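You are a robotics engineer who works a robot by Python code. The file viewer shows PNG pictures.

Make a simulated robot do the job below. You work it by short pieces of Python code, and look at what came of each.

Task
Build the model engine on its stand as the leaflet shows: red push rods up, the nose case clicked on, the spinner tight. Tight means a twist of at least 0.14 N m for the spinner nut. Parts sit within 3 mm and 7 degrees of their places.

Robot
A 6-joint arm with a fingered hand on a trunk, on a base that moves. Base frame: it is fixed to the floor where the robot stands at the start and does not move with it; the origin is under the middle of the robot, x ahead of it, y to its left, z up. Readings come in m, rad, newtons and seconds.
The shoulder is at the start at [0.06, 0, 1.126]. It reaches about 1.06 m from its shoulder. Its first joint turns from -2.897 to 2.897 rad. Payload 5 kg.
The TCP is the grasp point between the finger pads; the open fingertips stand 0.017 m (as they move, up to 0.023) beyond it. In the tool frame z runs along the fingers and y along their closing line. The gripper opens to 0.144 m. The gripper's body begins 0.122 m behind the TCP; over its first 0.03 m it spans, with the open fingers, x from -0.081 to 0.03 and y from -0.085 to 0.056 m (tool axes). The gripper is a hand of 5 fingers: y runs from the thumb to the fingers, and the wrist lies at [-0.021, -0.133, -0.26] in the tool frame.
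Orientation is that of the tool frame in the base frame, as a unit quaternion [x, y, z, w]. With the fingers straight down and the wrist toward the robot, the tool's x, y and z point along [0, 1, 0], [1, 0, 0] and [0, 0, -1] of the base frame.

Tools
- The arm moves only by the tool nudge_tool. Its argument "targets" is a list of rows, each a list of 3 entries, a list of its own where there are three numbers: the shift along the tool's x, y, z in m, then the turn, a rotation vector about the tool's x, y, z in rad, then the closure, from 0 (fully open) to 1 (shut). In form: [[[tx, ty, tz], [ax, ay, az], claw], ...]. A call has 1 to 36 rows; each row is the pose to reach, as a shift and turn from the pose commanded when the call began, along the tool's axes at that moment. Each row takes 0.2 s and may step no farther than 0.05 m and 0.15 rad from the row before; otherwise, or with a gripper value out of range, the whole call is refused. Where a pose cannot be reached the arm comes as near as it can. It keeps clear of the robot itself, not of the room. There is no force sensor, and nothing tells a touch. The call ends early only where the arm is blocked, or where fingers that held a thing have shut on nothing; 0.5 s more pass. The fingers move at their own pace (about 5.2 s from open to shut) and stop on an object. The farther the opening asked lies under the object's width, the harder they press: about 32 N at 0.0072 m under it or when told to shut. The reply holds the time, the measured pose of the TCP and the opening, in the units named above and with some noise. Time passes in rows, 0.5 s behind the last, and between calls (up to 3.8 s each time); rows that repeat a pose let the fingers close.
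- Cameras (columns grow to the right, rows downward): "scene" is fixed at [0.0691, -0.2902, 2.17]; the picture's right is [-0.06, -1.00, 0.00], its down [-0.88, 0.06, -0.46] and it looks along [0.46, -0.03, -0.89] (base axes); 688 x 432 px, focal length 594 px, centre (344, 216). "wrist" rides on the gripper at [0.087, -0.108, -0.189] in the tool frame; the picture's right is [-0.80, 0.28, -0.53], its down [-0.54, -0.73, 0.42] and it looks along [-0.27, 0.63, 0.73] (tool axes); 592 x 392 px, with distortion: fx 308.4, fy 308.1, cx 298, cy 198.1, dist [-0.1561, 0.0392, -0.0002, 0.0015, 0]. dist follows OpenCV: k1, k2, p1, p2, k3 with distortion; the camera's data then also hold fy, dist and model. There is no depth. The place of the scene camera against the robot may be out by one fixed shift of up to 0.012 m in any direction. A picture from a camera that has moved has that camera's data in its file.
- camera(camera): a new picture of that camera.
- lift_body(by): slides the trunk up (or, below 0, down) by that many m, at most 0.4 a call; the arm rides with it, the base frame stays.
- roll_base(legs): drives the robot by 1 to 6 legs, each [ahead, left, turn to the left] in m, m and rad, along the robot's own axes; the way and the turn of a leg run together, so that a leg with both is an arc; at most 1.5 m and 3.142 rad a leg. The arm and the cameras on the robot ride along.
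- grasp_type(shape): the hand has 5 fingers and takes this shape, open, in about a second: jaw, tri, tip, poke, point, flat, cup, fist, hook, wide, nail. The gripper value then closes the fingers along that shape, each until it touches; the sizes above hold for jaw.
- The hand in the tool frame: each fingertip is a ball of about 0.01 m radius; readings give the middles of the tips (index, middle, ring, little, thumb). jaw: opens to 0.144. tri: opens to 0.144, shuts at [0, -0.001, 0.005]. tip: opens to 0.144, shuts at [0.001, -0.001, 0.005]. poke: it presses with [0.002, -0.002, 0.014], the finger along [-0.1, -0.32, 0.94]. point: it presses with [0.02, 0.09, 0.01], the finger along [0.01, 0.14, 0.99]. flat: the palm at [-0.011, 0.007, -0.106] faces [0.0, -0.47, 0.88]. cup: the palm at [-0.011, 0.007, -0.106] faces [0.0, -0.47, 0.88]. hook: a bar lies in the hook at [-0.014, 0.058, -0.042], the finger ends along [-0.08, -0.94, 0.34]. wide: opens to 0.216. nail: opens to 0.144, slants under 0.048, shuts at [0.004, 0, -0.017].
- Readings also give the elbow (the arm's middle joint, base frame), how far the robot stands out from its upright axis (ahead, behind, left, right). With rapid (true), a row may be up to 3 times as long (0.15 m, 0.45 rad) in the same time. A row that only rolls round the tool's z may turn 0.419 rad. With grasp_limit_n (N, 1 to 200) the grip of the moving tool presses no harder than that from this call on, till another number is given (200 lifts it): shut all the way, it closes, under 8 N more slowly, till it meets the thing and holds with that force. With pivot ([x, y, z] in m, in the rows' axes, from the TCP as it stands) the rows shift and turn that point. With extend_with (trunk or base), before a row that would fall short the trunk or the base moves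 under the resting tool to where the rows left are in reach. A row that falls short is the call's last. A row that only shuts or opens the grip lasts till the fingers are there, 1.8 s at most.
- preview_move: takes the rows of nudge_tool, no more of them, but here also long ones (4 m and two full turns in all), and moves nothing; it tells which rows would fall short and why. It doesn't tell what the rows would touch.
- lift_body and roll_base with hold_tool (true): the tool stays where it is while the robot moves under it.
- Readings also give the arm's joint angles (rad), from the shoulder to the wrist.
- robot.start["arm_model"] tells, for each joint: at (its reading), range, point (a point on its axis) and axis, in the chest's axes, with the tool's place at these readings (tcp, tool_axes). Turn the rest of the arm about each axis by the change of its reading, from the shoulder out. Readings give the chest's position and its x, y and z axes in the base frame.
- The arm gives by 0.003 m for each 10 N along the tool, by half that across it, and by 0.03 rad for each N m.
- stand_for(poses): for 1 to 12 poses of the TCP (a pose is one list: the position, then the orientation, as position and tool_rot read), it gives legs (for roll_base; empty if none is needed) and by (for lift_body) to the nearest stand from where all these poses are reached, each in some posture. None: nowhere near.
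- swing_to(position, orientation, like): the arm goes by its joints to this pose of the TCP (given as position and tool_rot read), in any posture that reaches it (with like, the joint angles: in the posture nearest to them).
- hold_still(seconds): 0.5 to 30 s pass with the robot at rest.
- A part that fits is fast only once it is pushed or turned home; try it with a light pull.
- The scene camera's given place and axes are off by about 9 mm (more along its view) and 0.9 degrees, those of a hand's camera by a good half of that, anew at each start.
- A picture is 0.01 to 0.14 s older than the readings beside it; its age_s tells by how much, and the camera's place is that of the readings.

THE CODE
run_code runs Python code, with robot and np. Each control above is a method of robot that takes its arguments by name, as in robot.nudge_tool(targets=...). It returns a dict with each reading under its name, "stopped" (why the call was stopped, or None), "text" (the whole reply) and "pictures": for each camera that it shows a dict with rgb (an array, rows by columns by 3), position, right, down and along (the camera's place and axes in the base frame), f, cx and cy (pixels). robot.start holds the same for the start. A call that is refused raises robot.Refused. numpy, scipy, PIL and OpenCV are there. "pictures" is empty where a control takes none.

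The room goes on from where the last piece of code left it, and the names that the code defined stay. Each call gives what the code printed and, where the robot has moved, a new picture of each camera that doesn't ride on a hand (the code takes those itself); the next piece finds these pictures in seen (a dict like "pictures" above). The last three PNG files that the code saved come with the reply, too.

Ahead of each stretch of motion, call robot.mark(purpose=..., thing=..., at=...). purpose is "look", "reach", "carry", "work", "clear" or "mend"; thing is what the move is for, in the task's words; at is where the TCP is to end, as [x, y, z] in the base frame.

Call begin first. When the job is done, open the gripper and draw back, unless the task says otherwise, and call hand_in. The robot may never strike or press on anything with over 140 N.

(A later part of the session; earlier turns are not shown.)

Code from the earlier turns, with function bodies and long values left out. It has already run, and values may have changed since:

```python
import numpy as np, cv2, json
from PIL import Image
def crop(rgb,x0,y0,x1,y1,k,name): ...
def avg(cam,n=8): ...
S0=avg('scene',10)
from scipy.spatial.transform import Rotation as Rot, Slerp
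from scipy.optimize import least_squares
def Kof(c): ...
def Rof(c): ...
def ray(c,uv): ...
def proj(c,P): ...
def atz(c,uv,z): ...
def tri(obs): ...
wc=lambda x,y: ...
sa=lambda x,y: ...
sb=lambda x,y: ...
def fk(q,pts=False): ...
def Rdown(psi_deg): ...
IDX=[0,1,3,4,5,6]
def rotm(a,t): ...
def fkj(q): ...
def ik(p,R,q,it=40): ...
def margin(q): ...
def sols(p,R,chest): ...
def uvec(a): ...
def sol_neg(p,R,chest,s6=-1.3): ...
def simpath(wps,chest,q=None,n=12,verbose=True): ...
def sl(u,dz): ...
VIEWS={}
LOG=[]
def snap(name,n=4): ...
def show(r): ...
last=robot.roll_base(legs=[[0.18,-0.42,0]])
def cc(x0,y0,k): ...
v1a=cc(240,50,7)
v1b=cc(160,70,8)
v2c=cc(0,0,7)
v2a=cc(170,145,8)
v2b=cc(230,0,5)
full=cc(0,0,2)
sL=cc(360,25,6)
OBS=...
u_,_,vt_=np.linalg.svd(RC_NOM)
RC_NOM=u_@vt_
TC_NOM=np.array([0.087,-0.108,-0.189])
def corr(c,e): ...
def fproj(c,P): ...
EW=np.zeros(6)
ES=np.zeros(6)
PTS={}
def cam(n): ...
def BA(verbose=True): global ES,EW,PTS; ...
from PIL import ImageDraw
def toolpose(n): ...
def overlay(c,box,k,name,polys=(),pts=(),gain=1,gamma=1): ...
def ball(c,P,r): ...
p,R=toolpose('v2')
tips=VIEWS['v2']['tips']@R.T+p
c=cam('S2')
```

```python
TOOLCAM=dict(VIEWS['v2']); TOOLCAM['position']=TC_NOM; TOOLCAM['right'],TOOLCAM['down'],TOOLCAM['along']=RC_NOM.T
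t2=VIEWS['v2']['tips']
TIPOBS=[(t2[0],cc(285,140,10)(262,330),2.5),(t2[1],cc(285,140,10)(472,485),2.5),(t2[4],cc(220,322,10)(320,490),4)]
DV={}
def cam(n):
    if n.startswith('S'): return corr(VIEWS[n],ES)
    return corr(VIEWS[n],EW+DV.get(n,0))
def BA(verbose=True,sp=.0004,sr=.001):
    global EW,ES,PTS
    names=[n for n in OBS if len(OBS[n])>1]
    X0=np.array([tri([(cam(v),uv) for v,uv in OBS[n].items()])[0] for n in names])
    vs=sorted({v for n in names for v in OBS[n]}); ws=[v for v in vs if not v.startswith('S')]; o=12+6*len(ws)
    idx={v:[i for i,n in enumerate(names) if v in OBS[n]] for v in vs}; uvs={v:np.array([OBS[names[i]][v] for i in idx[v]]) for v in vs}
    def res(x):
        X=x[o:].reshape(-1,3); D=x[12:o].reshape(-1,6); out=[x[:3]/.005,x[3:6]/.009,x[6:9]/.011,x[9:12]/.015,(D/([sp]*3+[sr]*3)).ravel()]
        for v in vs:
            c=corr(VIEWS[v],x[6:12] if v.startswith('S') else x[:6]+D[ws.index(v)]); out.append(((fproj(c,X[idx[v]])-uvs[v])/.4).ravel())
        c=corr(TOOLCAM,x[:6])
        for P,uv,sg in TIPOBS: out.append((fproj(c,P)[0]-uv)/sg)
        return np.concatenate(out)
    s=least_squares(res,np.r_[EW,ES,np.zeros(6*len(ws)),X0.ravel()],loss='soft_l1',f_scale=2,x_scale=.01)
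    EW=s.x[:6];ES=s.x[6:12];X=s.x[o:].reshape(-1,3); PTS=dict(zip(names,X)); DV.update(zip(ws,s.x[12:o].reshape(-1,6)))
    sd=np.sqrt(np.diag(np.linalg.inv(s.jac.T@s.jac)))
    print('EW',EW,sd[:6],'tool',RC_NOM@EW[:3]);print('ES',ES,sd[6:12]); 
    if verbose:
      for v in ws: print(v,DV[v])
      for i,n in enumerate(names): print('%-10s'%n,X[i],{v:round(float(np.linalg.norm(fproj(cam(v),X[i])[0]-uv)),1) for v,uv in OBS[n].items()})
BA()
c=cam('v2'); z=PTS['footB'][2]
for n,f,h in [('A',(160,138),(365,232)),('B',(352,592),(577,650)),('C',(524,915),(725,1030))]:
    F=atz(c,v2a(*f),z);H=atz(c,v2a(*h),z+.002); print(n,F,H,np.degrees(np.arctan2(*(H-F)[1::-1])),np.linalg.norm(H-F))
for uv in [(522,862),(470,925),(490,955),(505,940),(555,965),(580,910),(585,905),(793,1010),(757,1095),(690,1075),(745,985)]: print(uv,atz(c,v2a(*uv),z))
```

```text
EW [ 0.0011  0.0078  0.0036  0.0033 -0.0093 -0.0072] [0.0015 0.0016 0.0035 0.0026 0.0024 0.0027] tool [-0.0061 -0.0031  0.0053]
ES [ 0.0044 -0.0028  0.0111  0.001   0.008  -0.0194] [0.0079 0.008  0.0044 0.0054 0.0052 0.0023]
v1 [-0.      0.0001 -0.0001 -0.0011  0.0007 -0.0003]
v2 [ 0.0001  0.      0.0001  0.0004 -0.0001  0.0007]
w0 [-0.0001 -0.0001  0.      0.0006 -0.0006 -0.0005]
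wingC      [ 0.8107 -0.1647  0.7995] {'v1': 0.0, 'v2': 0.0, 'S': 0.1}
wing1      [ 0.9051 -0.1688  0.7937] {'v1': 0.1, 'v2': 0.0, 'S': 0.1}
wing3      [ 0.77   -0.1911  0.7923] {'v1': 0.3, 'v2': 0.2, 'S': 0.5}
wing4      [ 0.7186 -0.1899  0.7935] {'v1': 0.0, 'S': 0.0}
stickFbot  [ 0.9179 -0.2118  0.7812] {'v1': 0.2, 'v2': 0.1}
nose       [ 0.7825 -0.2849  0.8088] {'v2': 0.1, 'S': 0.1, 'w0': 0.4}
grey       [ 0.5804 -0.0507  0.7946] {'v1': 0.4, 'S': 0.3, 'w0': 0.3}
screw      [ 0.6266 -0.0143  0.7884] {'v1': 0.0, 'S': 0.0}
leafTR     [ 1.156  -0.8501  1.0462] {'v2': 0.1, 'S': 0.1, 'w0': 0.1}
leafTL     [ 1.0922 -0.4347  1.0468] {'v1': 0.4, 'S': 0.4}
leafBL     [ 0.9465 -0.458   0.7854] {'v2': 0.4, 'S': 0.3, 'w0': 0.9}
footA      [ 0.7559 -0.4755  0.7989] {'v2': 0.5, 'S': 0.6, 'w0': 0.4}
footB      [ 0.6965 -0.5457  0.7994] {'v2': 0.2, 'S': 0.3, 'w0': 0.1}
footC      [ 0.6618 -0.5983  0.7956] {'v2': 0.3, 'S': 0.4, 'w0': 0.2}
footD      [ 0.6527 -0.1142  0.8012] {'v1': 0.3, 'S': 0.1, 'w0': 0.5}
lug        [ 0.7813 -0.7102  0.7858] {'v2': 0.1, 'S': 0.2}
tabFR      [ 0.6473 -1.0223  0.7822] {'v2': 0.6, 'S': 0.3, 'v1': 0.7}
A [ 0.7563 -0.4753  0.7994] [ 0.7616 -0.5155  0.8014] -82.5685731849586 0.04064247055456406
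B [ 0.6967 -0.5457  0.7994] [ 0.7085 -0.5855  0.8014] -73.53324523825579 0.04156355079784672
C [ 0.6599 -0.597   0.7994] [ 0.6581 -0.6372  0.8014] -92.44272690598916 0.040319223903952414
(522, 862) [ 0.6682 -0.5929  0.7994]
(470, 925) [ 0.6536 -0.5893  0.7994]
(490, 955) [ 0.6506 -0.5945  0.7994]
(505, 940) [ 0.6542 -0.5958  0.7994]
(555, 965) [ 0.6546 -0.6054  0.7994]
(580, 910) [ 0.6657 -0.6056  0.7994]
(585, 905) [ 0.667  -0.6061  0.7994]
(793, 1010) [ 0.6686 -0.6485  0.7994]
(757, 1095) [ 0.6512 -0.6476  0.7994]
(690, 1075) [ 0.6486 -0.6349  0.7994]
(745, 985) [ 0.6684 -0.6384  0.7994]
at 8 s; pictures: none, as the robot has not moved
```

```python
CMD=[np.array([0.5965,-0.5915,1.0]),Rdown(-1.9)]; CLAW=0.0
def rows_to(poses):
    p0,R0=CMD; return [[(R0.T@(p-p0)).tolist(),Rot.from_matrix(R0.T@R).as_rotvec().tolist(),float(cl)] for p,R,cl in poses]
def plan(wps,claw=None,v=0.035,w=0.12,nmin=2,ease=True,smooth=0):
    # wps: list of (p,R); eased path through them
    P=[CMD[0]]+[np.array(x[0],float) for x in wps]; Rs=[CMD[1]]+[x[1] if np.ndim(x[1])==2 else Rdown(x[1]) for x in wps]
    L=[max(np.linalg.norm(P[i+1]-P[i])/v,Rot.from_matrix(Rs[i].T@Rs[i+1]).magnitude()/w,1e-4) for i in range(len(wps))]
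    S=np.r_[0,np.cumsum(L)]; n=max(nmin,int(np.ceil(S[-1]+(2 if ease and S[-1]>2 else 0))))
    sp=np.ones(n)
    if ease and n>=5: sp[0]=sp[-1]=.33; sp[1]=sp[-2]=.7
    s=np.cumsum(sp)/sp.sum()*S[-1]; s[-1]=S[-1]; sl_=Slerp(S,Rot.from_matrix(Rs))
    def pos(t): return np.array([np.interp(t,S,[p[k] for p in P]) for k in range(3)])
    out=[]
    for t in s:
        h=min(smooth,t,S[-1]-t); p=np.mean([pos(t+d) for d in np.linspace(-h,h,9)],0)
        out.append((p,sl_(min(t,S[-1])).as_matrix(),CLAW if claw is None else claw))
    return out
def check(poses):
    q=np.array(last['joint angles']); ch=np.array(last['chest position']); Rc=np.array(last['chest axes']).T; qs=[q];em=0
    for p,R,_ in poses:
        q,e=ik(Rc.T@(p-ch),Rc.T@R,q); qs.append(q); em=max(em,e)
    qs=np.array(qs); print('rows',len(poses),'end q',np.round(q[IDX],2),'min|q6| %.2f margin %.2f err %.4f maxstep %.2f'%(np.abs(qs[:,5]).min(),min(margin(x) for x in qs),em,np.abs(np.diff(qs,axis=0)).max()))
    return em<.002 and min(margin(x) for x in qs[1:])>0.0
def run(poses,force=False,**kw):
    global last,CMD,CLAW
    ok=check(poses)
    if not(ok or force): raise RuntimeError('path not ok')
    last=robot.nudge_tool(targets=rows_to(poses),**kw); CMD=[poses[-1][0].copy(),poses[-1][1].copy()]; CLAW=poses[-1][2]
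    LOG.append((CMD[0].copy(),CMD[1].copy(),{k:v for k,v in last.items() if k!='pictures'}))
    Rm=Rot.from_quat(last['tool_rot']).as_matrix()
    print('t',last['time_s'],'stopped',last['stopped'],'cmd',CMD[0],'meas-cmd mm',np.round((np.array(last['position'])-CMD[0])*1e3,1),'rot mrad',np.round(Rot.from_matrix(Rm@CMD[1].T).as_rotvec()*1e3,1),'width',last['gripper_width'],'chest',last['chest position'])
    if last['stopped']: print(last['text'])
    return last
def go(wps,claw=None,kw={},**k): return run(plan(wps,claw,**k),**kw)
def look(name,n=4):
    c=snap(name,n); p,R=toolpose(name); print(name,'camTCP-cmd mm',np.round((p-CMD[0])*1e3,1),'rot',np.round(Rot.from_matrix(R@CMD[1].T).as_rotvec()*1e3,1),'tips',np.round(c['tips'][[0,1,4]]*1e3,1).tolist()); return cam(name)
clawfor=lambda w: 1-w/0.144
robot.mark(purpose='reach',thing='first cylinder',at=[0.659,-0.624,0.803])
r=go([([0.659,-0.624,0.845],-2.4)],claw=clawfor(.046),v=.015)
print(r['text'])
c=look('c1'); crop(c['rgb'],0,0,592,392,2,'a.png'); crop(c['rgb'],220,200,370,320,8,'b.png')
```

```text
rows 14 end q [ 0.67  0.31  2.35  1.65  0.43 -2.4 ] min|q6| 0.43 margin 0.09 err 0.0001 maxstep 0.09
t 11.9 stopped None cmd [ 0.659 -0.624  0.845] meas-cmd mm [ 0.6 -1.6 -1.4] rot mrad [-1.4 -1.4 -0.5] width 0.0463 chest [0.1771, -0.4118, 1.1261]
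time_s: 11.9
position: [0.6596, -0.6256, 0.8436]
tool_rot: [0.722, 0.692, 0.0, 0.001]
gripper_width: 0.0463
shape: tri
fingertips: [[0.0132, 0.0331, 0.0052], [-0.0124, 0.0332, 0.0044], [-0.035, -0.0107, -0.078], [-0.0525, -0.013, -0.0877], [-0.0004, -0.0339, 0.0039]]
joint angles: [0.67, 0.309, 0.0, 2.358, 1.662, 0.431, -2.419]
elbow: [0.3484, -0.5023, 1.4518]
joints allow a turn about the tool's z of: [0.175, -1.571]
trunk travel left (down, up): [-0.535, 0.055]
robot x, y, heading: [0.175, -0.4111, -0.001]
stands out: [0.569, 0.319, 0.319, 0.319]
chest position: [0.1771, -0.4118, 1.1261]
chest axes: [[1.0, -0.0029, -0.0006], [0.0029, 1.0, 0.0003], [0.0006, -0.0003, 1.0]]
c1 camTCP-cmd mm [ 3.1 -0.9 -3.9] rot [-1.  -4.3  2.2] tips [[13.2, 33.1, 5.2], [-12.4, 33.2, 4.4], [-0.4, -33.9, 3.9]]
at 12 s; pictures: scene, a.png, b.png
```

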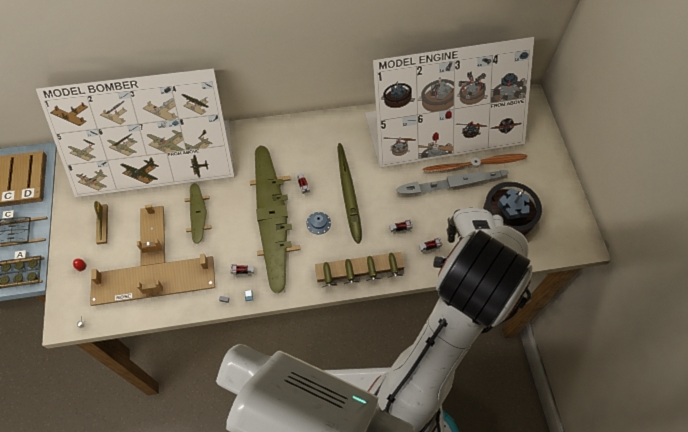

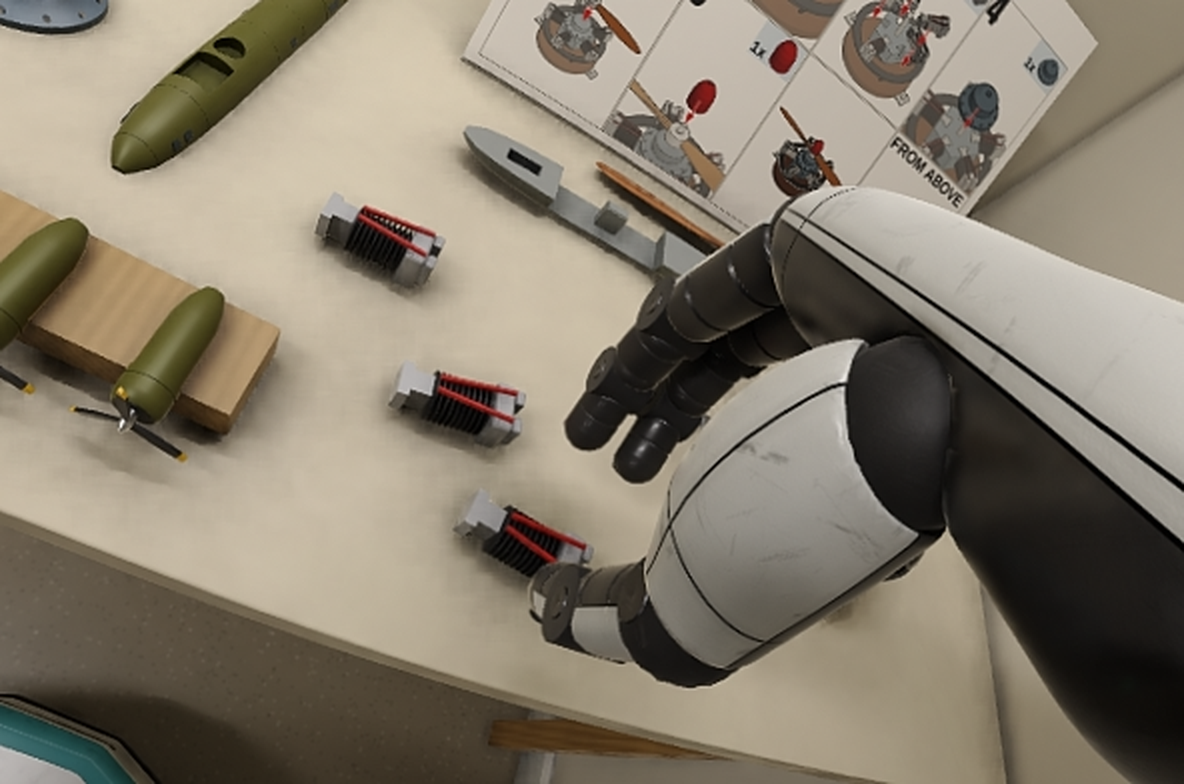

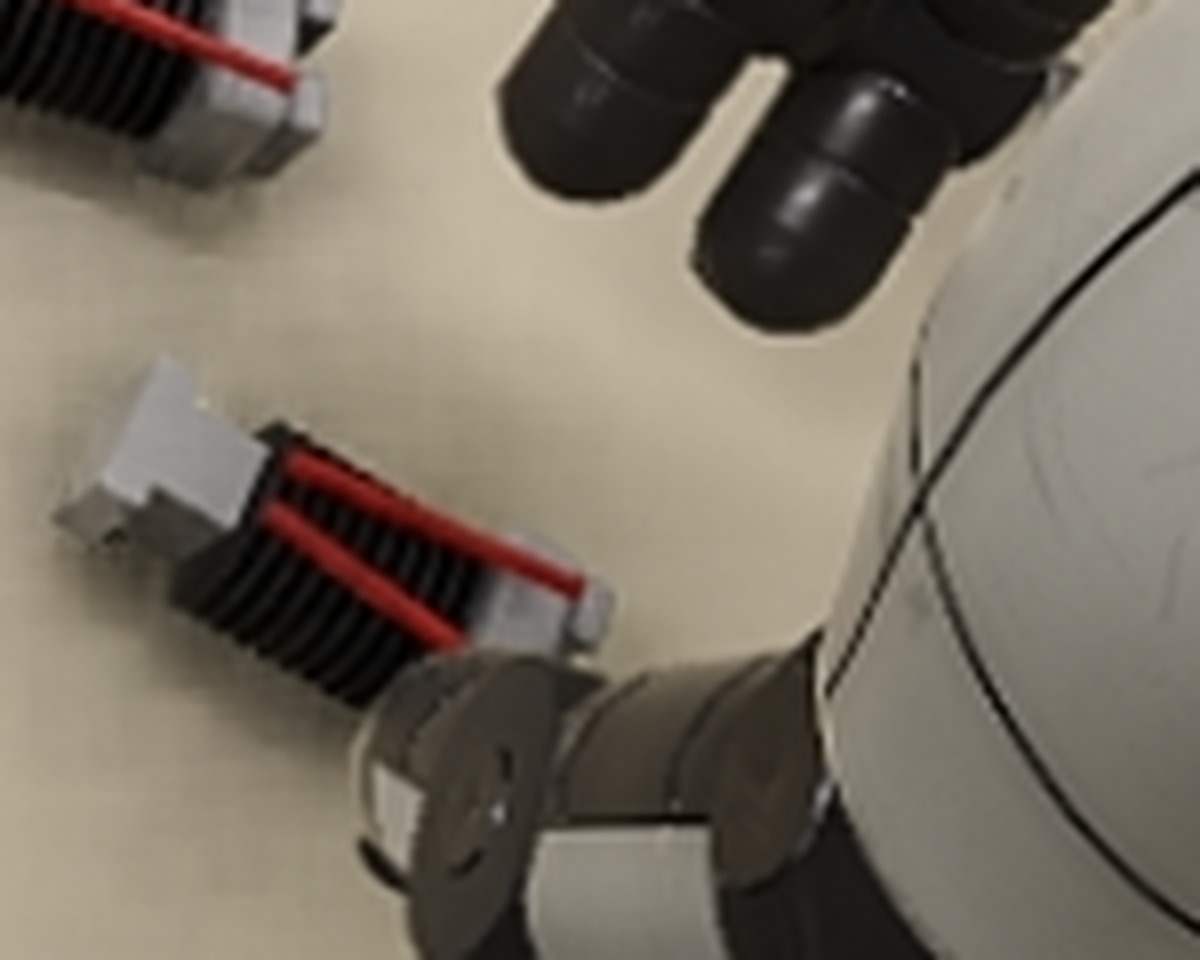

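```python
VIEWS['c1']['rgb']=avg('wrist',12)['rgb']; c=cam('c1')
def zoom(n,box,k,name,**kw): return overlay(cam(n),box,k,name,**kw)
zoom('c1',(150,88,230,152),14,'a.png',gamma=.75)
zoom('c1',(188,172,268,232),14,'b.png',gamma=.75)
p,R=toolpose('c1'); tips=VIEWS['c1']['tips']@R.T+p
zoom('c1',(220,195,340,325),9,'c.png',gamma=.6,polys=[(ball(c,t,.01),'lime') for t in tips],pts=[(tips,'red')])
```

```text
at 12 s; pictures: a.png, b.png, c.png
```

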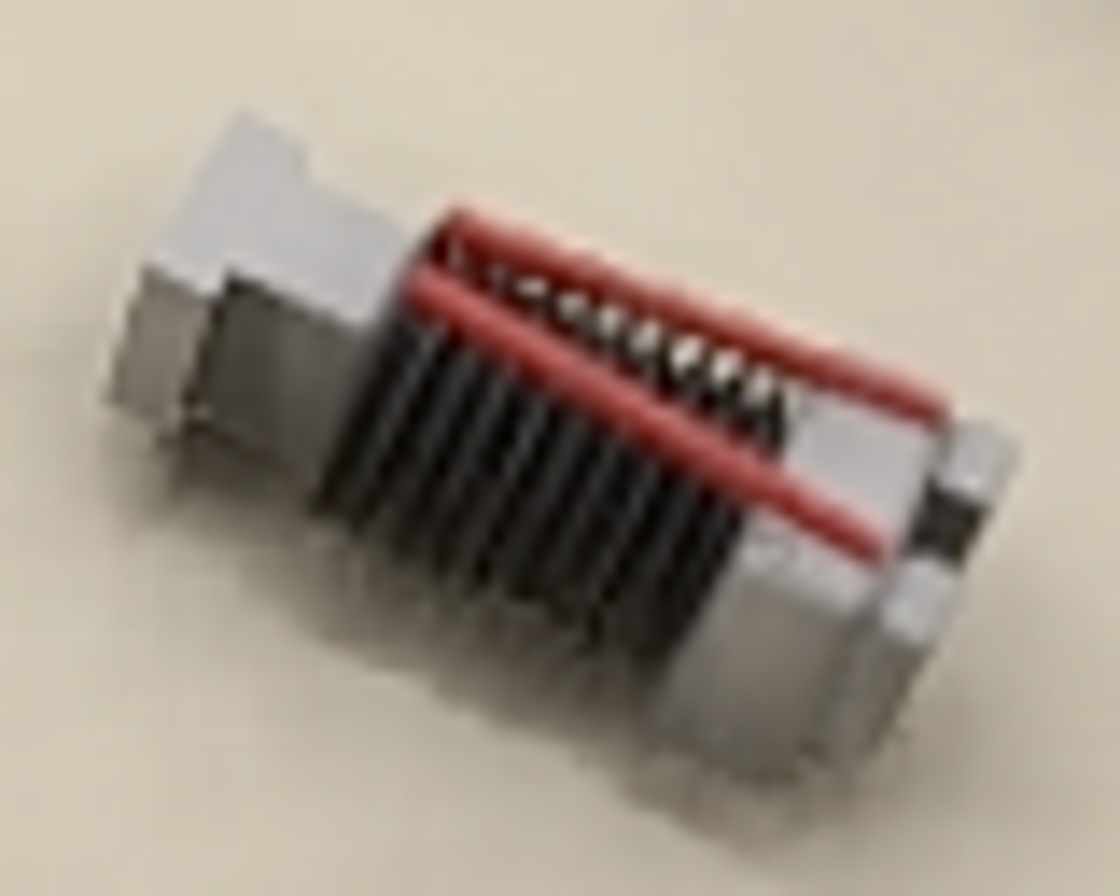

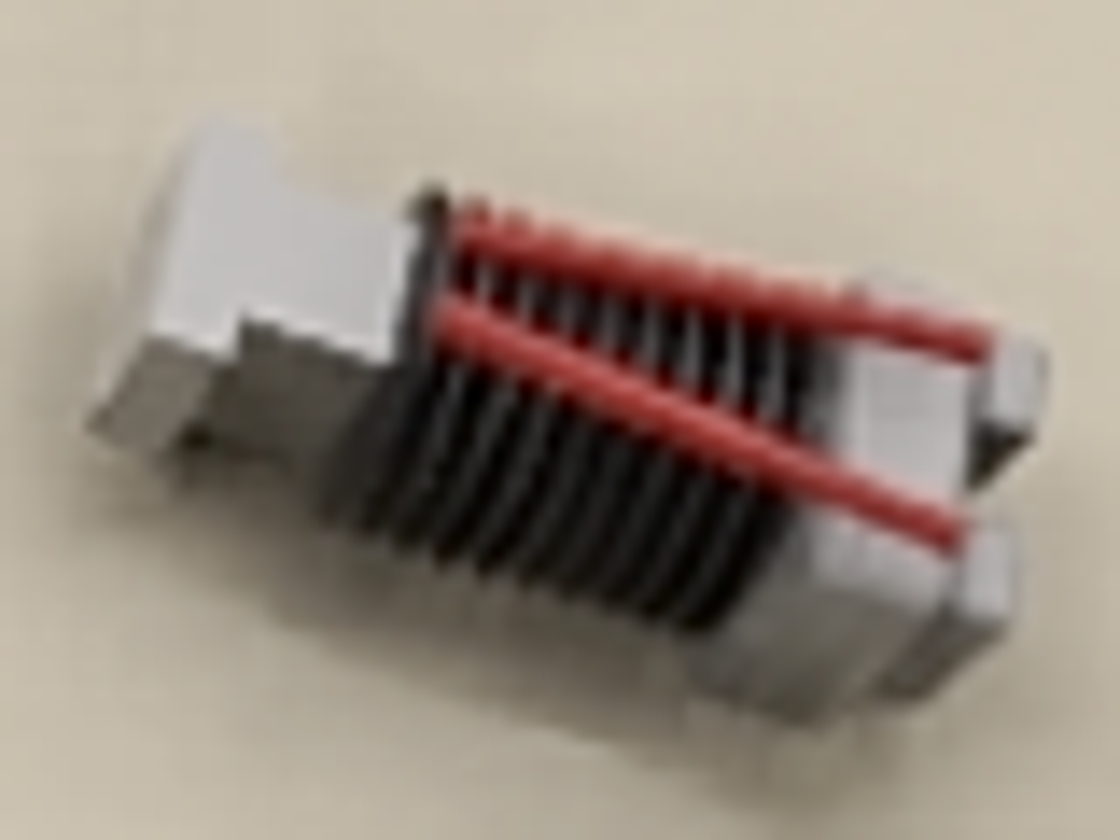

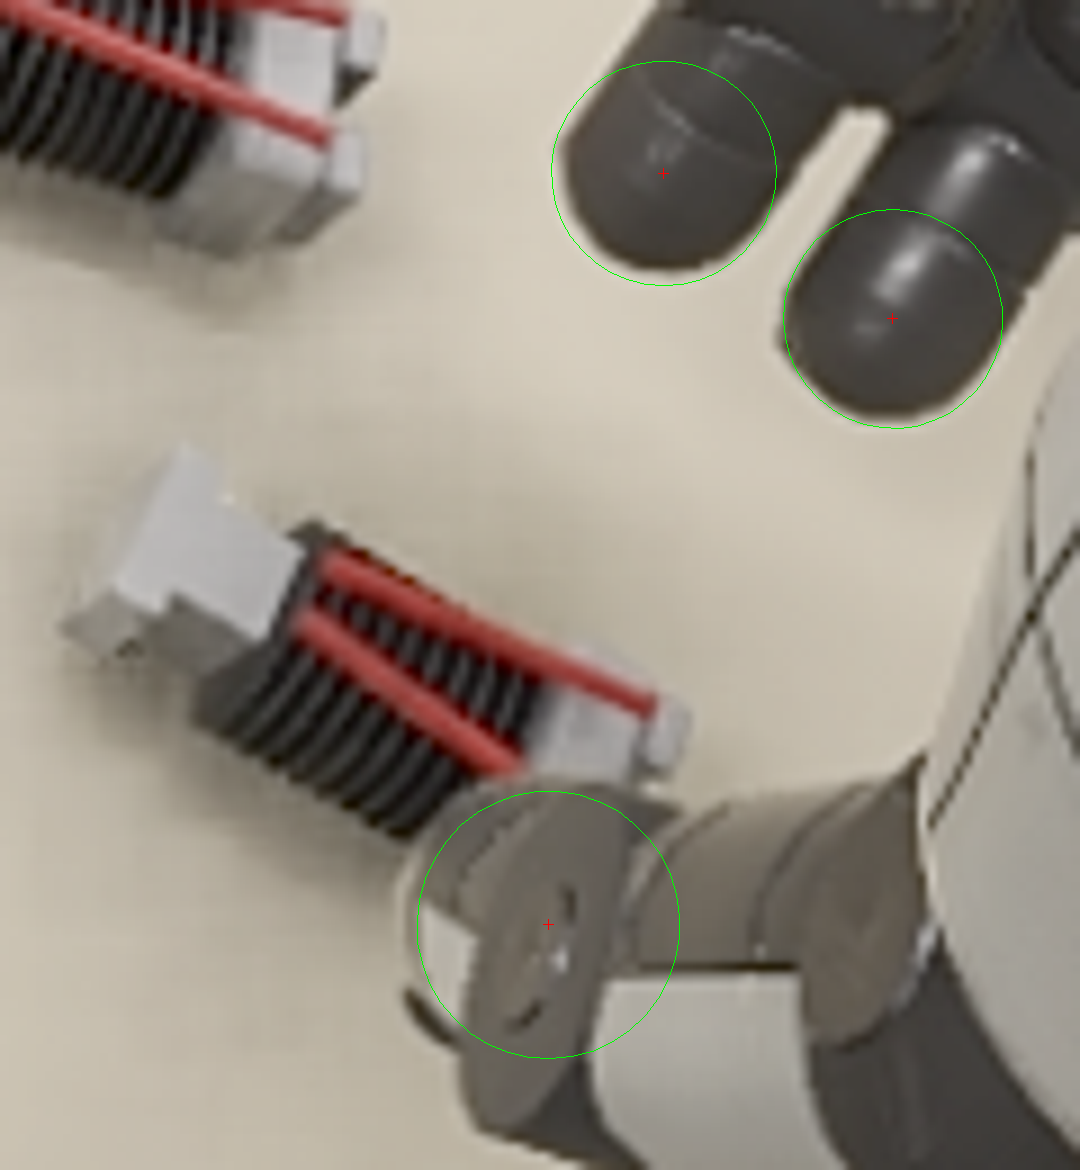

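```python
ca=cc(150,88,14); cb=cc(188,172,14); cC=cc(220,195,9)
for k in ('footA','footB','footC'): OBS[k].pop('v2')
OBS.update({
'A_nk':{'c1':ca(232,272),'v2':v2a(147,161)},'A_nf':{'c1':ca(362,323),'v2':v2a(188,181)},'A_far':{'c1':ca(242,108),'v2':v2a(143,94)},'A_rod':{'c1':ca(886,553),'v2':v2a(381,256)},'A_rod2':{'c1':ca(948,415),'v2':v2a(399,196)},
'B_nk':{'c1':cb(245,314),'v2':v2a(346,617)},'B_nf':{'c1':cb(389,361),'v2':v2a(396,630)},'B_rod':{'c1':cb(962,536),'v2':v2a(598,687)},'B_rod2':{'c1':cb(990,347),'v2':v2a(611,617)},'B_near':{'c1':cb(155,334),'v2':v2a(307,622)},
'C_nk':{'c1':cC(172,592),'v2':v2a(509,940)},'C_nf':{'c1':cC(260,641),'v2':v2a(557,967)},'C_rod2':{'c1':cC(655,708),'v2':v2a(773,1003)},'C_far':{'c1':cC(185,441),'v2':v2a(521,862)},
})
OBS['leafTR']['c1']=full(1098,43); OBS['leafBL']['c1']=full(462,59)
t=VIEWS['c1']['tips']; TIPOBS+= [(t[0],cC(666,168),1.5),(t[1],cC(886,314),1.5)]
BA(sp=.001,sr=.002)
c=cam('c1')
for n in ('v2','c1'):
    p,R=toolpose(n); cR=Rof(VIEWS[n]); print(n,'reading-cam as DV',cR.T@(VIEWS[n]['tcp']+VIEWS[n]['Rt']@TC_NOM-VIEWS[n]['position']),cR.T@Rot.from_matrix(VIEWS[n]['Rt']@R.T).as_rotvec())
```

```text
EW [ 0.001   0.0075  0.0031  0.0012 -0.008  -0.0066] [0.0011 0.0011 0.0035 0.0033 0.0032 0.0041] tool [-0.0057 -0.0033  0.0049]
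ES [ 0.0094 -0.0046  0.0101 -0.0003  0.0053 -0.0185] [0.0084 0.0084 0.0047 0.0056 0.0054 0.0035]
c1 [ 0.0003  0.0002 -0.0007  0.0002  0.0004  0.0023]
v1 [-0.0003 -0.     -0.0003 -0.0011  0.0009 -0.0013]
v2 [ 0.0003 -0.0001  0.0009  0.0004 -0.0004  0.0005]
w0 [-0.0003 -0.0001  0.      0.0008 -0.0012 -0.0015]
wingC      [ 0.8113 -0.1655  0.7987] {'v1': 0.1, 'v2': 0.1, 'S': 0.1}
wing1      [ 0.9058 -0.1697  0.7927] {'v1': 0.0, 'v2': 0.0, 'S': 0.1}
wing3      [ 0.7704 -0.192   0.7916] {'v1': 0.3, 'v2': 0.1, 'S': 0.6}
wing4      [ 0.7188 -0.1907  0.7927] {'v1': 0.0, 'S': 0.0}
stickFbot  [ 0.9183 -0.2129  0.7804] {'v1': 0.1, 'v2': 0.1}
nose       [ 0.783  -0.2856  0.8079] {'v2': 0.0, 'S': 0.1, 'w0': 0.2}
grey       [ 0.5811 -0.0509  0.7927] {'v1': 0.4, 'S': 0.3, 'w0': 0.3}
screw      [ 0.6272 -0.0145  0.787 ] {'v1': 0.0, 'S': 0.1}
leafTR     [ 1.1551 -0.8509  1.0459] {'v2': 0.2, 'S': 0.0, 'w0': 0.2, 'c1': 0.2}
leafTL     [ 1.0922 -0.4359  1.0469] {'v1': 0.3, 'S': 0.3}
leafBL     [ 0.949  -0.4588  0.7814] {'v2': 0.4, 'S': 0.3, 'w0': 1.2, 'c1': 0.4}
footA      [ 0.7547 -0.477   0.7971] {'S': 0.1, 'w0': 0.1}
footB      [ 0.6957 -0.5468  0.7985] {'S': 0.1, 'w0': 0.1}
footC      [ 0.6627 -0.6005  0.794 ] {'S': 0.0, 'w0': 0.0}
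footD      [ 0.6535 -0.1148  0.7996] {'v1': 0.3, 'S': 0.0, 'w0': 0.6}
lug        [ 0.7807 -0.7109  0.7859] {'v2': 0.1, 'S': 0.2}
tabFR      [ 0.6456 -1.0216  0.7841] {'v2': 0.3, 'S': 0.2, 'v1': 0.3}
A_nk       [ 0.7501 -0.4761  0.7991] {'c1': 0.3, 'v2': 0.4}
A_nf       [ 0.7511 -0.4847  0.8003] {'c1': 0.1, 'v2': 0.2}
A_far      [ 0.7629 -0.4689  0.7987] {'c1': 0.0, 'v2': 0.0}
A_rod      [ 0.7596 -0.5211  0.8002] {'c1': 0.0, 'v2': 0.0}
A_rod2     [ 0.7748 -0.5186  0.799 ] {'c1': 0.2, 'v2': 0.4}
B_nk       [ 0.6911 -0.5473  0.8007] {'c1': 0.0, 'v2': 0.0}
B_nf       [ 0.6957 -0.5564  0.7972] {'c1': 0.0, 'v2': 0.0}
B_rod      [ 0.7052 -0.5932  0.7991] {'c1': 0.1, 'v2': 0.2}
B_rod2     [ 0.7191 -0.5898  0.7992] {'c1': 0.0, 'v2': 0.1}
B_near     [ 0.692  -0.5434  0.7915] {'c1': 0.3, 'v2': 0.7}
C_nk       [ 0.6605 -0.6002  0.7853] {'c1': 0.0, 'v2': 0.1}
C_nf       [ 0.6604 -0.6101  0.7853] {'c1': 0.0, 'v2': 0.0}
C_rod2     [ 0.6662 -0.6443  0.8016] {'c1': 0.2, 'v2': 0.3}
C_far      [ 0.6712 -0.5939  0.793 ] {'c1': 0.3, 'v2': 0.6}
v2 reading-cam as DV [ 0.0005  0.0012 -0.0009] [-0.001   0.0009 -0.0002]
c1 reading-cam as DV [ 0.0013  0.0003 -0.0029] [-0.004  -0.      0.0009]
at 12 s; pictures: none, as the robot has not moved
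```

```python
c=cam('c1'); z=.7995
D={'A':(ca,dict(nb=(147,262),ns=(217,293),nk=(232,272),nf=(362,323),ff=(420,232),fk=(308,176),fs=(305,142),fb=(242,108),r1=(886,553),r2=(948,415),r1a=(405,285),r2a=(450,220),hn=(735,565),hn2=(855,612),e1=(925,645),e2=(1020,445))),
'B':(cb,dict(nb=(155,334),ns=(232,358),nk=(245,314),nf=(389,361),ff=(418,224),fk=(283,183),fs=(280,135),fb=(203,115),r1=(962,536),r2=(990,347),r1a=(430,312),r2a=(452,237),hn=(808,575),hn2=(925,612),e1=(1003,622),e2=(1048,345))),
'C':(cC,dict(nb=(112,584),ns=(160,612),nk=(172,592),nf=(260,641),ff=(303,550),fk=(222,500),fs=(222,465),fb=(185,441),r2=(655,708),r1a=(298,617),r2a=(322,562),e2=(692,720)))}
for n,(f,d) in D.items():
    P={k:atz(c,f(*uv),z+(.001 if k[0]=='r' else -.002 if k[0] in'he' else 0)) for k,uv in d.items()}
    O=(P['nf']+P['ff'])/2
    if 'r1' in P: u=(P['r1']+P['r2'])/2-O
    else:
        u=P['r2']-O; u=Rot.from_rotvec([0,0,-ang2]).apply(u)
    u[2]=0;u/=np.linalg.norm(u); v=np.cross([0,0,1],u)
    if 'r1' in P: ang2=np.arctan2((P['r2']-O)@v,(P['r2']-O)@u)
    print(n,O,np.degrees(np.arctan2(u[1],u[0]))); print({k:(round((p-O)@u*1e3,1),round((p-O)@v*1e3,1)) for k,p in P.items()})
# heights of vertical edges
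for n,f,top,bot in [('A bar',ca,(147,262),(103,402)),('A neck',ca,(232,272),(178,455)),('B bar',cb,(155,334),(85,430)),('B neck',cb,(245,314),(175,460)),('C bar',cC,(112,584),(62,630)),('A head',ca,(855,612),(780,785))]:
    P=atz(c,f(*top),z); zs=np.linspace(0,.03,61); e=[np.linalg.norm(fproj(c,P-[0,0,d])[0]-f(*bot)) for d in zs]; print(n,zs[np.argmin(e)],min(e))
```

```text
A [ 0.7567 -0.484   0.7995] -74.99068968239855
{'nb': (np.float64(-14.6), np.float64(-6.9)), 'ns': (np.float64(-9.9), np.float64(-7.1)), 'nk': (np.float64(-9.5), np.float64(-4.9)), 'nf': (np.float64(-0.7), np.float64(-4.8)), 'ff': (np.float64(0.7), np.float64(4.8)), 'fk': (np.float64(-7.4), np.float64(5.6)), 'fs': (np.float64(-8.4), np.float64(8.5)), 'fb': (np.float64(-13.0), np.float64(9.1)), 'r1': (np.float64(36.5), np.float64(-7.1)), 'r2': (np.float64(38.1), np.float64(7.1)), 'r1a': (np.float64(1.0), np.float64(-1.1)), 'r2a': (np.float64(2.2), np.float64(5.9)), 'hn': (np.float64(27.4), np.float64(-10.6)), 'hn2': (np.float64(36.0), np.float64(-10.5)), 'e1': (np.float64(41.2), np.float64(-10.9)), 'e2': (np.float64(44.1), np.float64(10.1))}
B [ 0.699  -0.5549  0.7995] -71.47130120504121
{'nb': (np.float64(-14.6), np.float64(-7.3)), 'ns': (np.float64(-9.8), np.float64(-7.5)), 'nk': (np.float64(-9.4), np.float64(-4.4)), 'nf': (np.float64(-0.3), np.float64(-5.0)), 'ff': (np.float64(0.3), np.float64(5.0)), 'fk': (np.float64(-8.4), np.float64(5.2)), 'fs': (np.float64(-9.0), np.float64(8.4)), 'fb': (np.float64(-13.9), np.float64(8.3)), 'r1': (np.float64(37.7), np.float64(-7.1)), 'r2': (np.float64(38.9), np.float64(7.1)), 'r1a': (np.float64(1.5), np.float64(-1.5)), 'r2a': (np.float64(2.3), np.float64(4.1)), 'hn': (np.float64(28.7), np.float64(-11.0)), 'hn2': (np.float64(36.8), np.float64(-11.5)), 'e1': (np.float64(42.3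), np.float64(-10.8)), 'e2': (np.float64(44.4), np.float64(10.4))}
C [ 0.659  -0.6061  0.7995] -89.25794043149043
{'nb': (np.float64(-15.0), np.float64(-6.7)), 'ns': (np.float64(-10.0), np.float64(-7.0)), 'nk': (np.float64(-9.7), np.float64(-4.7)), 'nf': (np.float64(-0.4), np.float64(-5.0)), 'ff': (np.float64(0.4), np.float64(5.0)), 'fk': (np.float64(-8.6), np.float64(5.6)), 'fs': (np.float64(-9.8), np.float64(8.7)), 'fb': (np.float64(-13.9), np.float64(9.1)), 'r2': (np.float64(38.8), np.float64(7.1)), 'r1a': (np.float64(1.9), np.float64(-1.6)), 'r2a': (np.float64(2.2), np.float64(4.3)), 'e2': (np.float64(44.5), np.float64(9.3))}
A bar 0.0145 0.05725495681709026
A neck 0.0195 0.5243245015098529
B bar 0.014 0.4504699872516741
B neck 0.019 1.7779451793458236
C bar 0.014 0.8274684388503746
A head 0.02 1.256750577854407
at 12 s; pictures: none, as the robot has not moved
```

```python
r=go([([0.6555,-0.6297,0.825],-2.1),([0.6555,-0.6297,0.8018],-2.1)],claw=clawfor(.038),v=.012)
c=look('c2',8); p,R=toolpose('c2'); tips=VIEWS['c2']['tips']@R.T+p
def cylmodel(O,u,Rm=None):
    # O: top of foot at flange plane
    if Rm is None:
        U=uvec(u);V=np.cross([0,0,1],U); Rm=np.array([U,V,[0,0,1]]).T
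    top=np.array([(0,-5,0),(-9.2,-5,0),(-9.2,-7.85,0),(-14.2,-7.85,0),(-14.2,7.85,0),(-9.2,7.85,0),(-9.2,5,0),(0,5,0),(0,-5,0)])*1e-3
    e1=np.array([(-14.2,-7.85,0),(-14.2,-7.85,-14),(-9.2,-7.85,-14),(-9.2,-7.85,0)])*1e-3
    r1=np.array([(2,-2.9,2),(38.3,-7.1,2)])*1e-3; r2=r1*[1,-1,1]
    return [(x@Rm.T+O,'lime') for x in (top,e1,r1,r2)]
M=cylmodel(np.array([.659,-.6061,.7995]),-92)+cylmodel(np.array([.699,-.5549,.7995]),-74)+cylmodel(np.array([.7567,-.484,.7995]),-79)
zoom('c2',(210,180,350,310),8,'a.png',gamma=.7,polys=M+[(ball(c,t,.01),'yellow') for t in tips])
zoom('c2',(130,30,290,200),6,'b.png',gamma=.7,polys=M)
```

```text
rows 6 end q [ 0.69  0.43  2.34  1.86  0.48 -2.68] min|q6| 0.43 margin 0.21 err 0.0001 maxstep 0.07
t 13.4 stopped None cmd [ 0.6555 -0.6297  0.8018] meas-cmd mm [-1.3 -2.   1.4] rot mrad [-1.4 -1.4 -5.8] width 0.0371 chest [0.1773, -0.4119, 1.1261]
c2 camTCP-cmd mm [ 1.3 -1.1  0.7] rot [-2.  -3.1 -2.8] tips [[11.8, 28.7, 6.0], [-12.9, 29.7, 4.8], [1.1, -30.4, 4.3]]
at 13 s; pictures: scene, a.png, b.png
```

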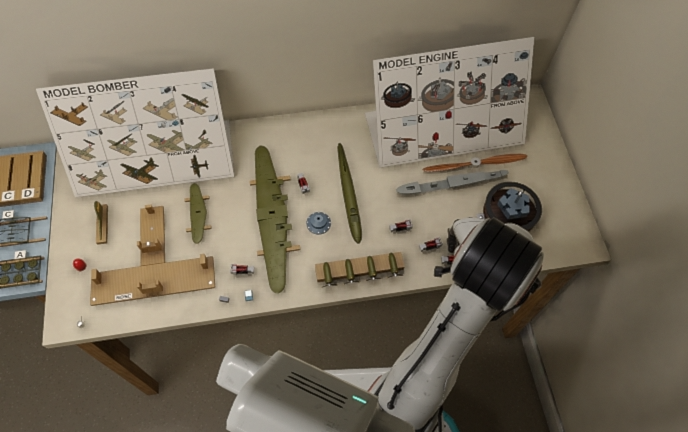

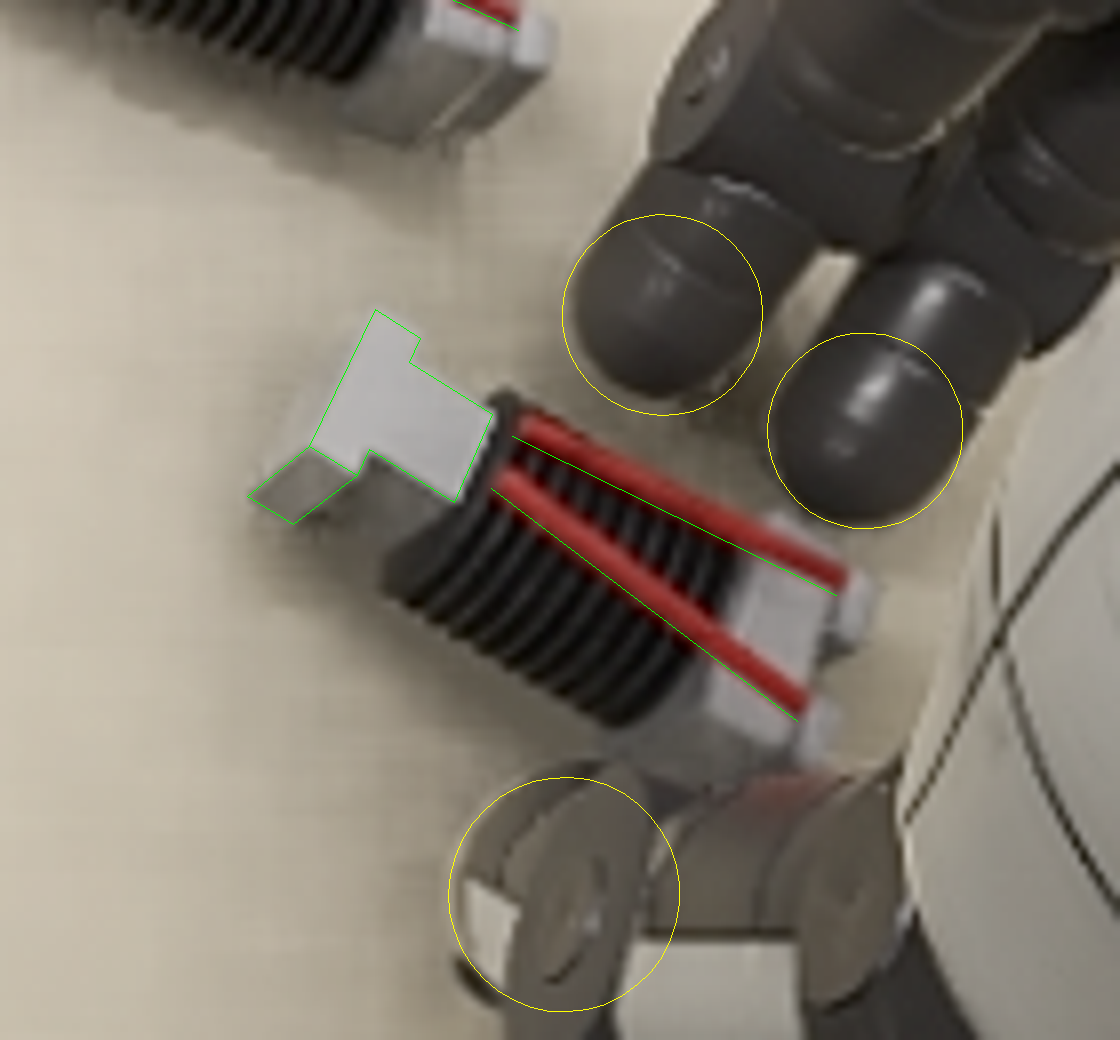

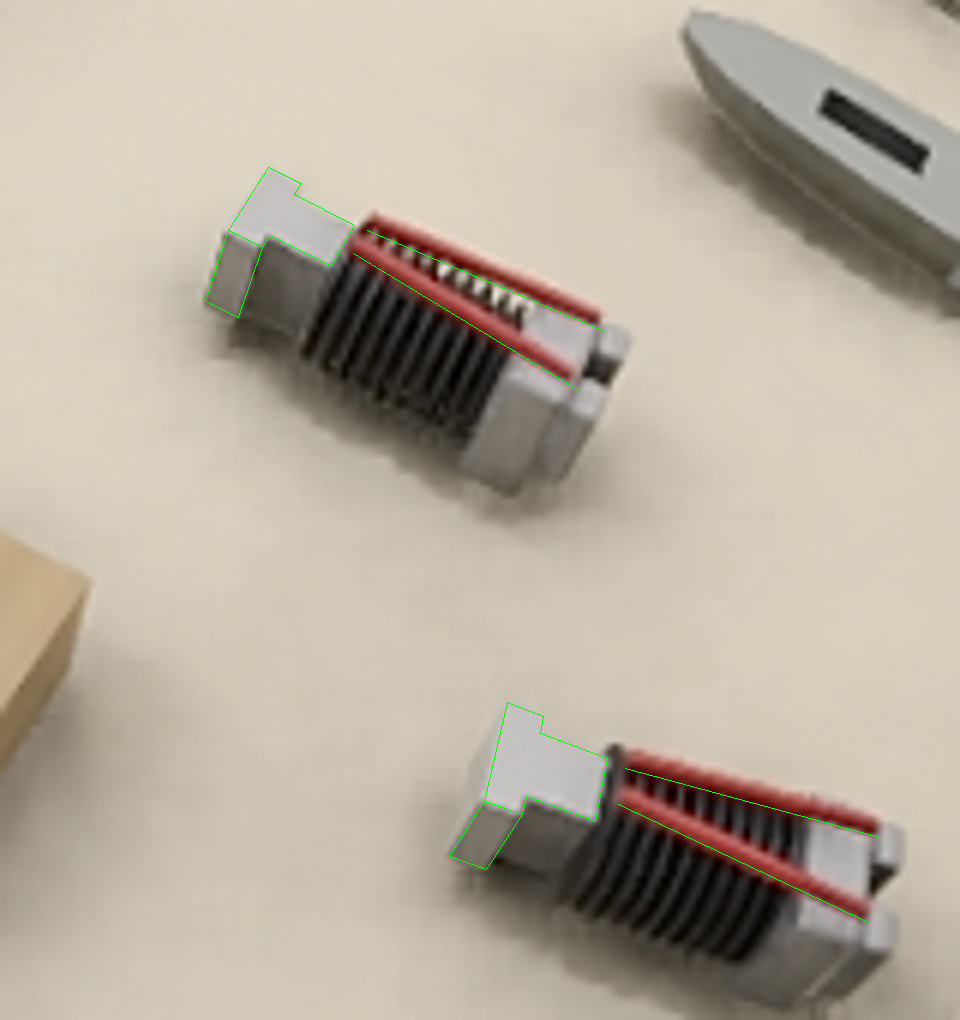

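```python
c=look('c2b',8); p,R=toolpose('c2b'); print(p); 
r=robot.camera(camera='wrist'); print(r['text'],r['taken'],r['pictures']['wrist']['age_s'])
for cp,cR,r in LOG:
    q=np.array(r['joint angles']); pp,RR,_,_=fkj(q); Rc=np.array(r['chest axes']).T
    print('fk-cmd',(Rc@pp+r['chest position']-cp)*1e3,Rot.from_matrix(Rc@RR@cR.T).as_rotvec()*1e3)
zoom('c2b',(250,190,345,315),9,'a.png',gamma=.9)
S=avg('scene',3); crop(S['rgb'],410,225,480,295,12,'b.png')
```

```text
c2b camTCP-cmd mm [ 1.3 -1.1  0.7] rot [-2.  -3.1 -2.8] tips [[11.8, 28.7, 6.0], [-12.9, 29.7, 4.8], [1.1, -30.4, 4.3]]
[ 0.6568 -0.6308  0.8025]
taken  0.137
fk-cmd [ 1.2229 -0.5387 -0.7539] [-0.6668 -3.5625 -2.0944]
fk-cmd [ 0.4215 -1.7115  0.8872] [-1.5491 -1.6723 -5.4044]
at 13 s; pictures: a.png, b.png
```

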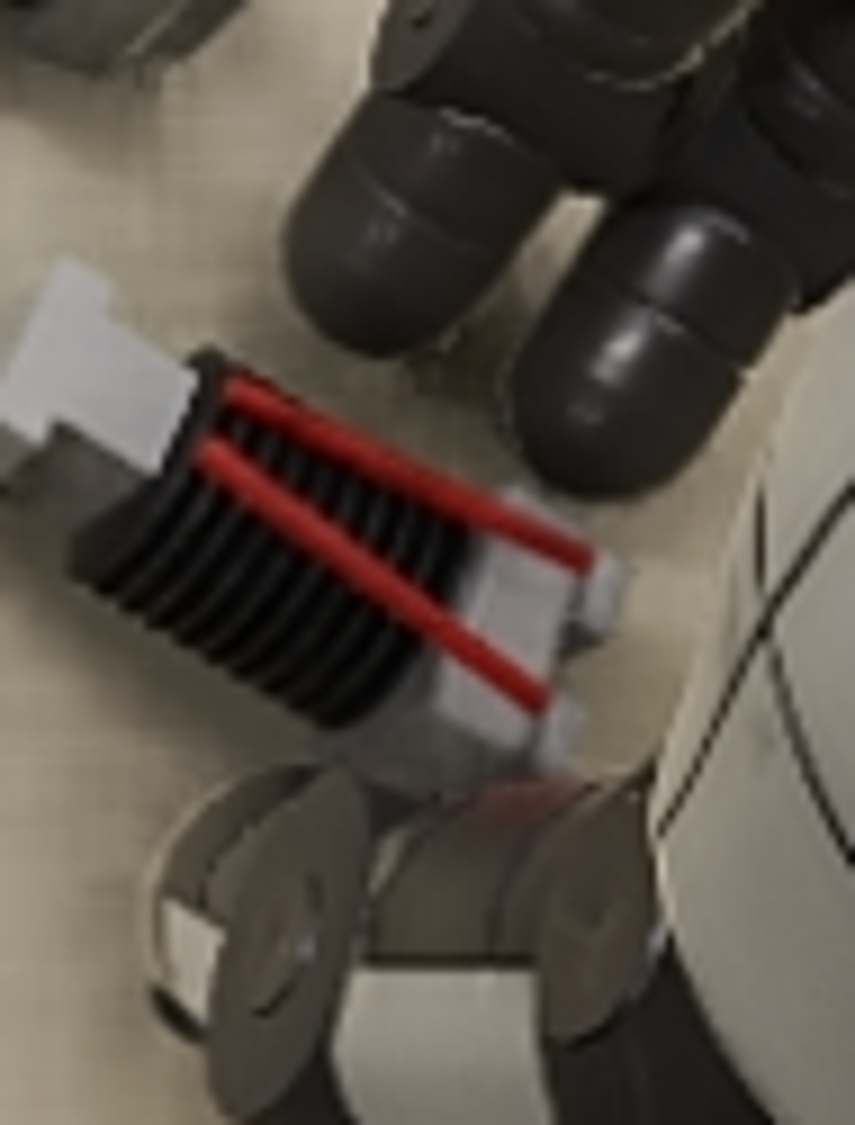

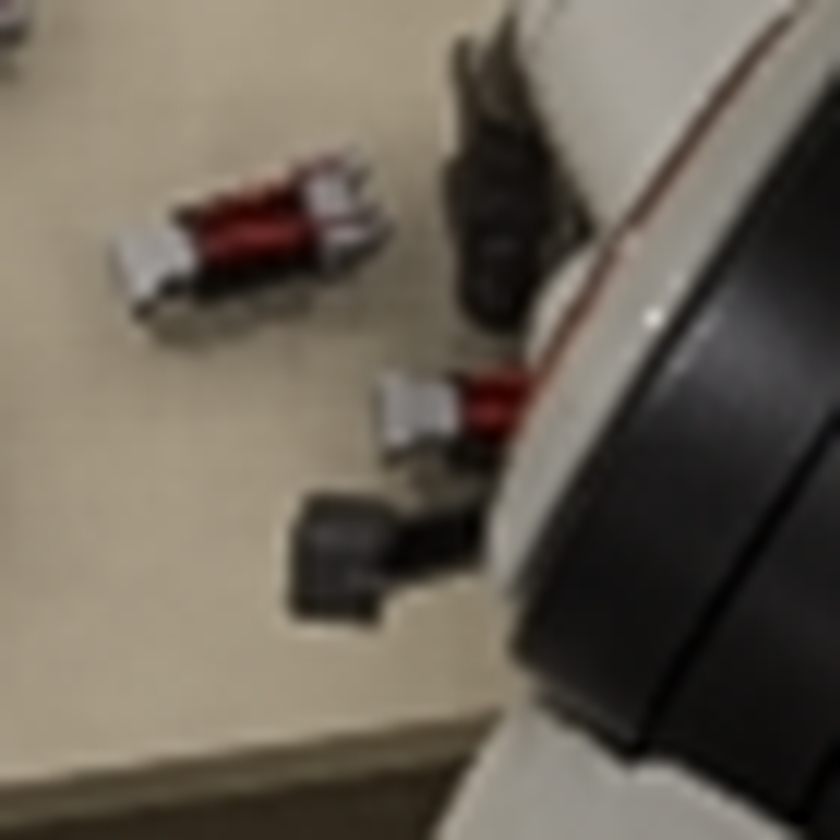

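```python
r=go([([0.6562,-0.6292,0.7983],-2.1)],v=.012)
c=look('c3',8); p,R=toolpose('c3'); print(p); tips=VIEWS['c3']['tips']@R.T+p
zoom('c3',(210,180,350,310),8,'a.png',gamma=.7,polys=M+[(ball(c,t,.01),'yellow') for t in tips])
```

```text
rows 2 end q [ 0.69  0.44  2.34  1.88  0.48 -2.7 ] min|q6| 0.48 margin 0.23 err 0.0000 maxstep 0.01
t 14.1 stopped None cmd [ 0.6562 -0.6292  0.7983] meas-cmd mm [ 0.2 -2.7 -0.7] rot mrad [-1.4 -1.4 -5.8] width 0.0376 chest [0.1773, -0.412, 1.1261]
c3 camTCP-cmd mm [ 1.9 -2.3 -1.4] rot [ 1.2 -4.  -3.6] tips [[11.8, 28.7, 6.0], [-12.9, 29.7, 4.8], [1.1, -30.4, 4.3]]
[ 0.6581 -0.6315  0.7969]
at 14 s; pictures: scene, a.png
```

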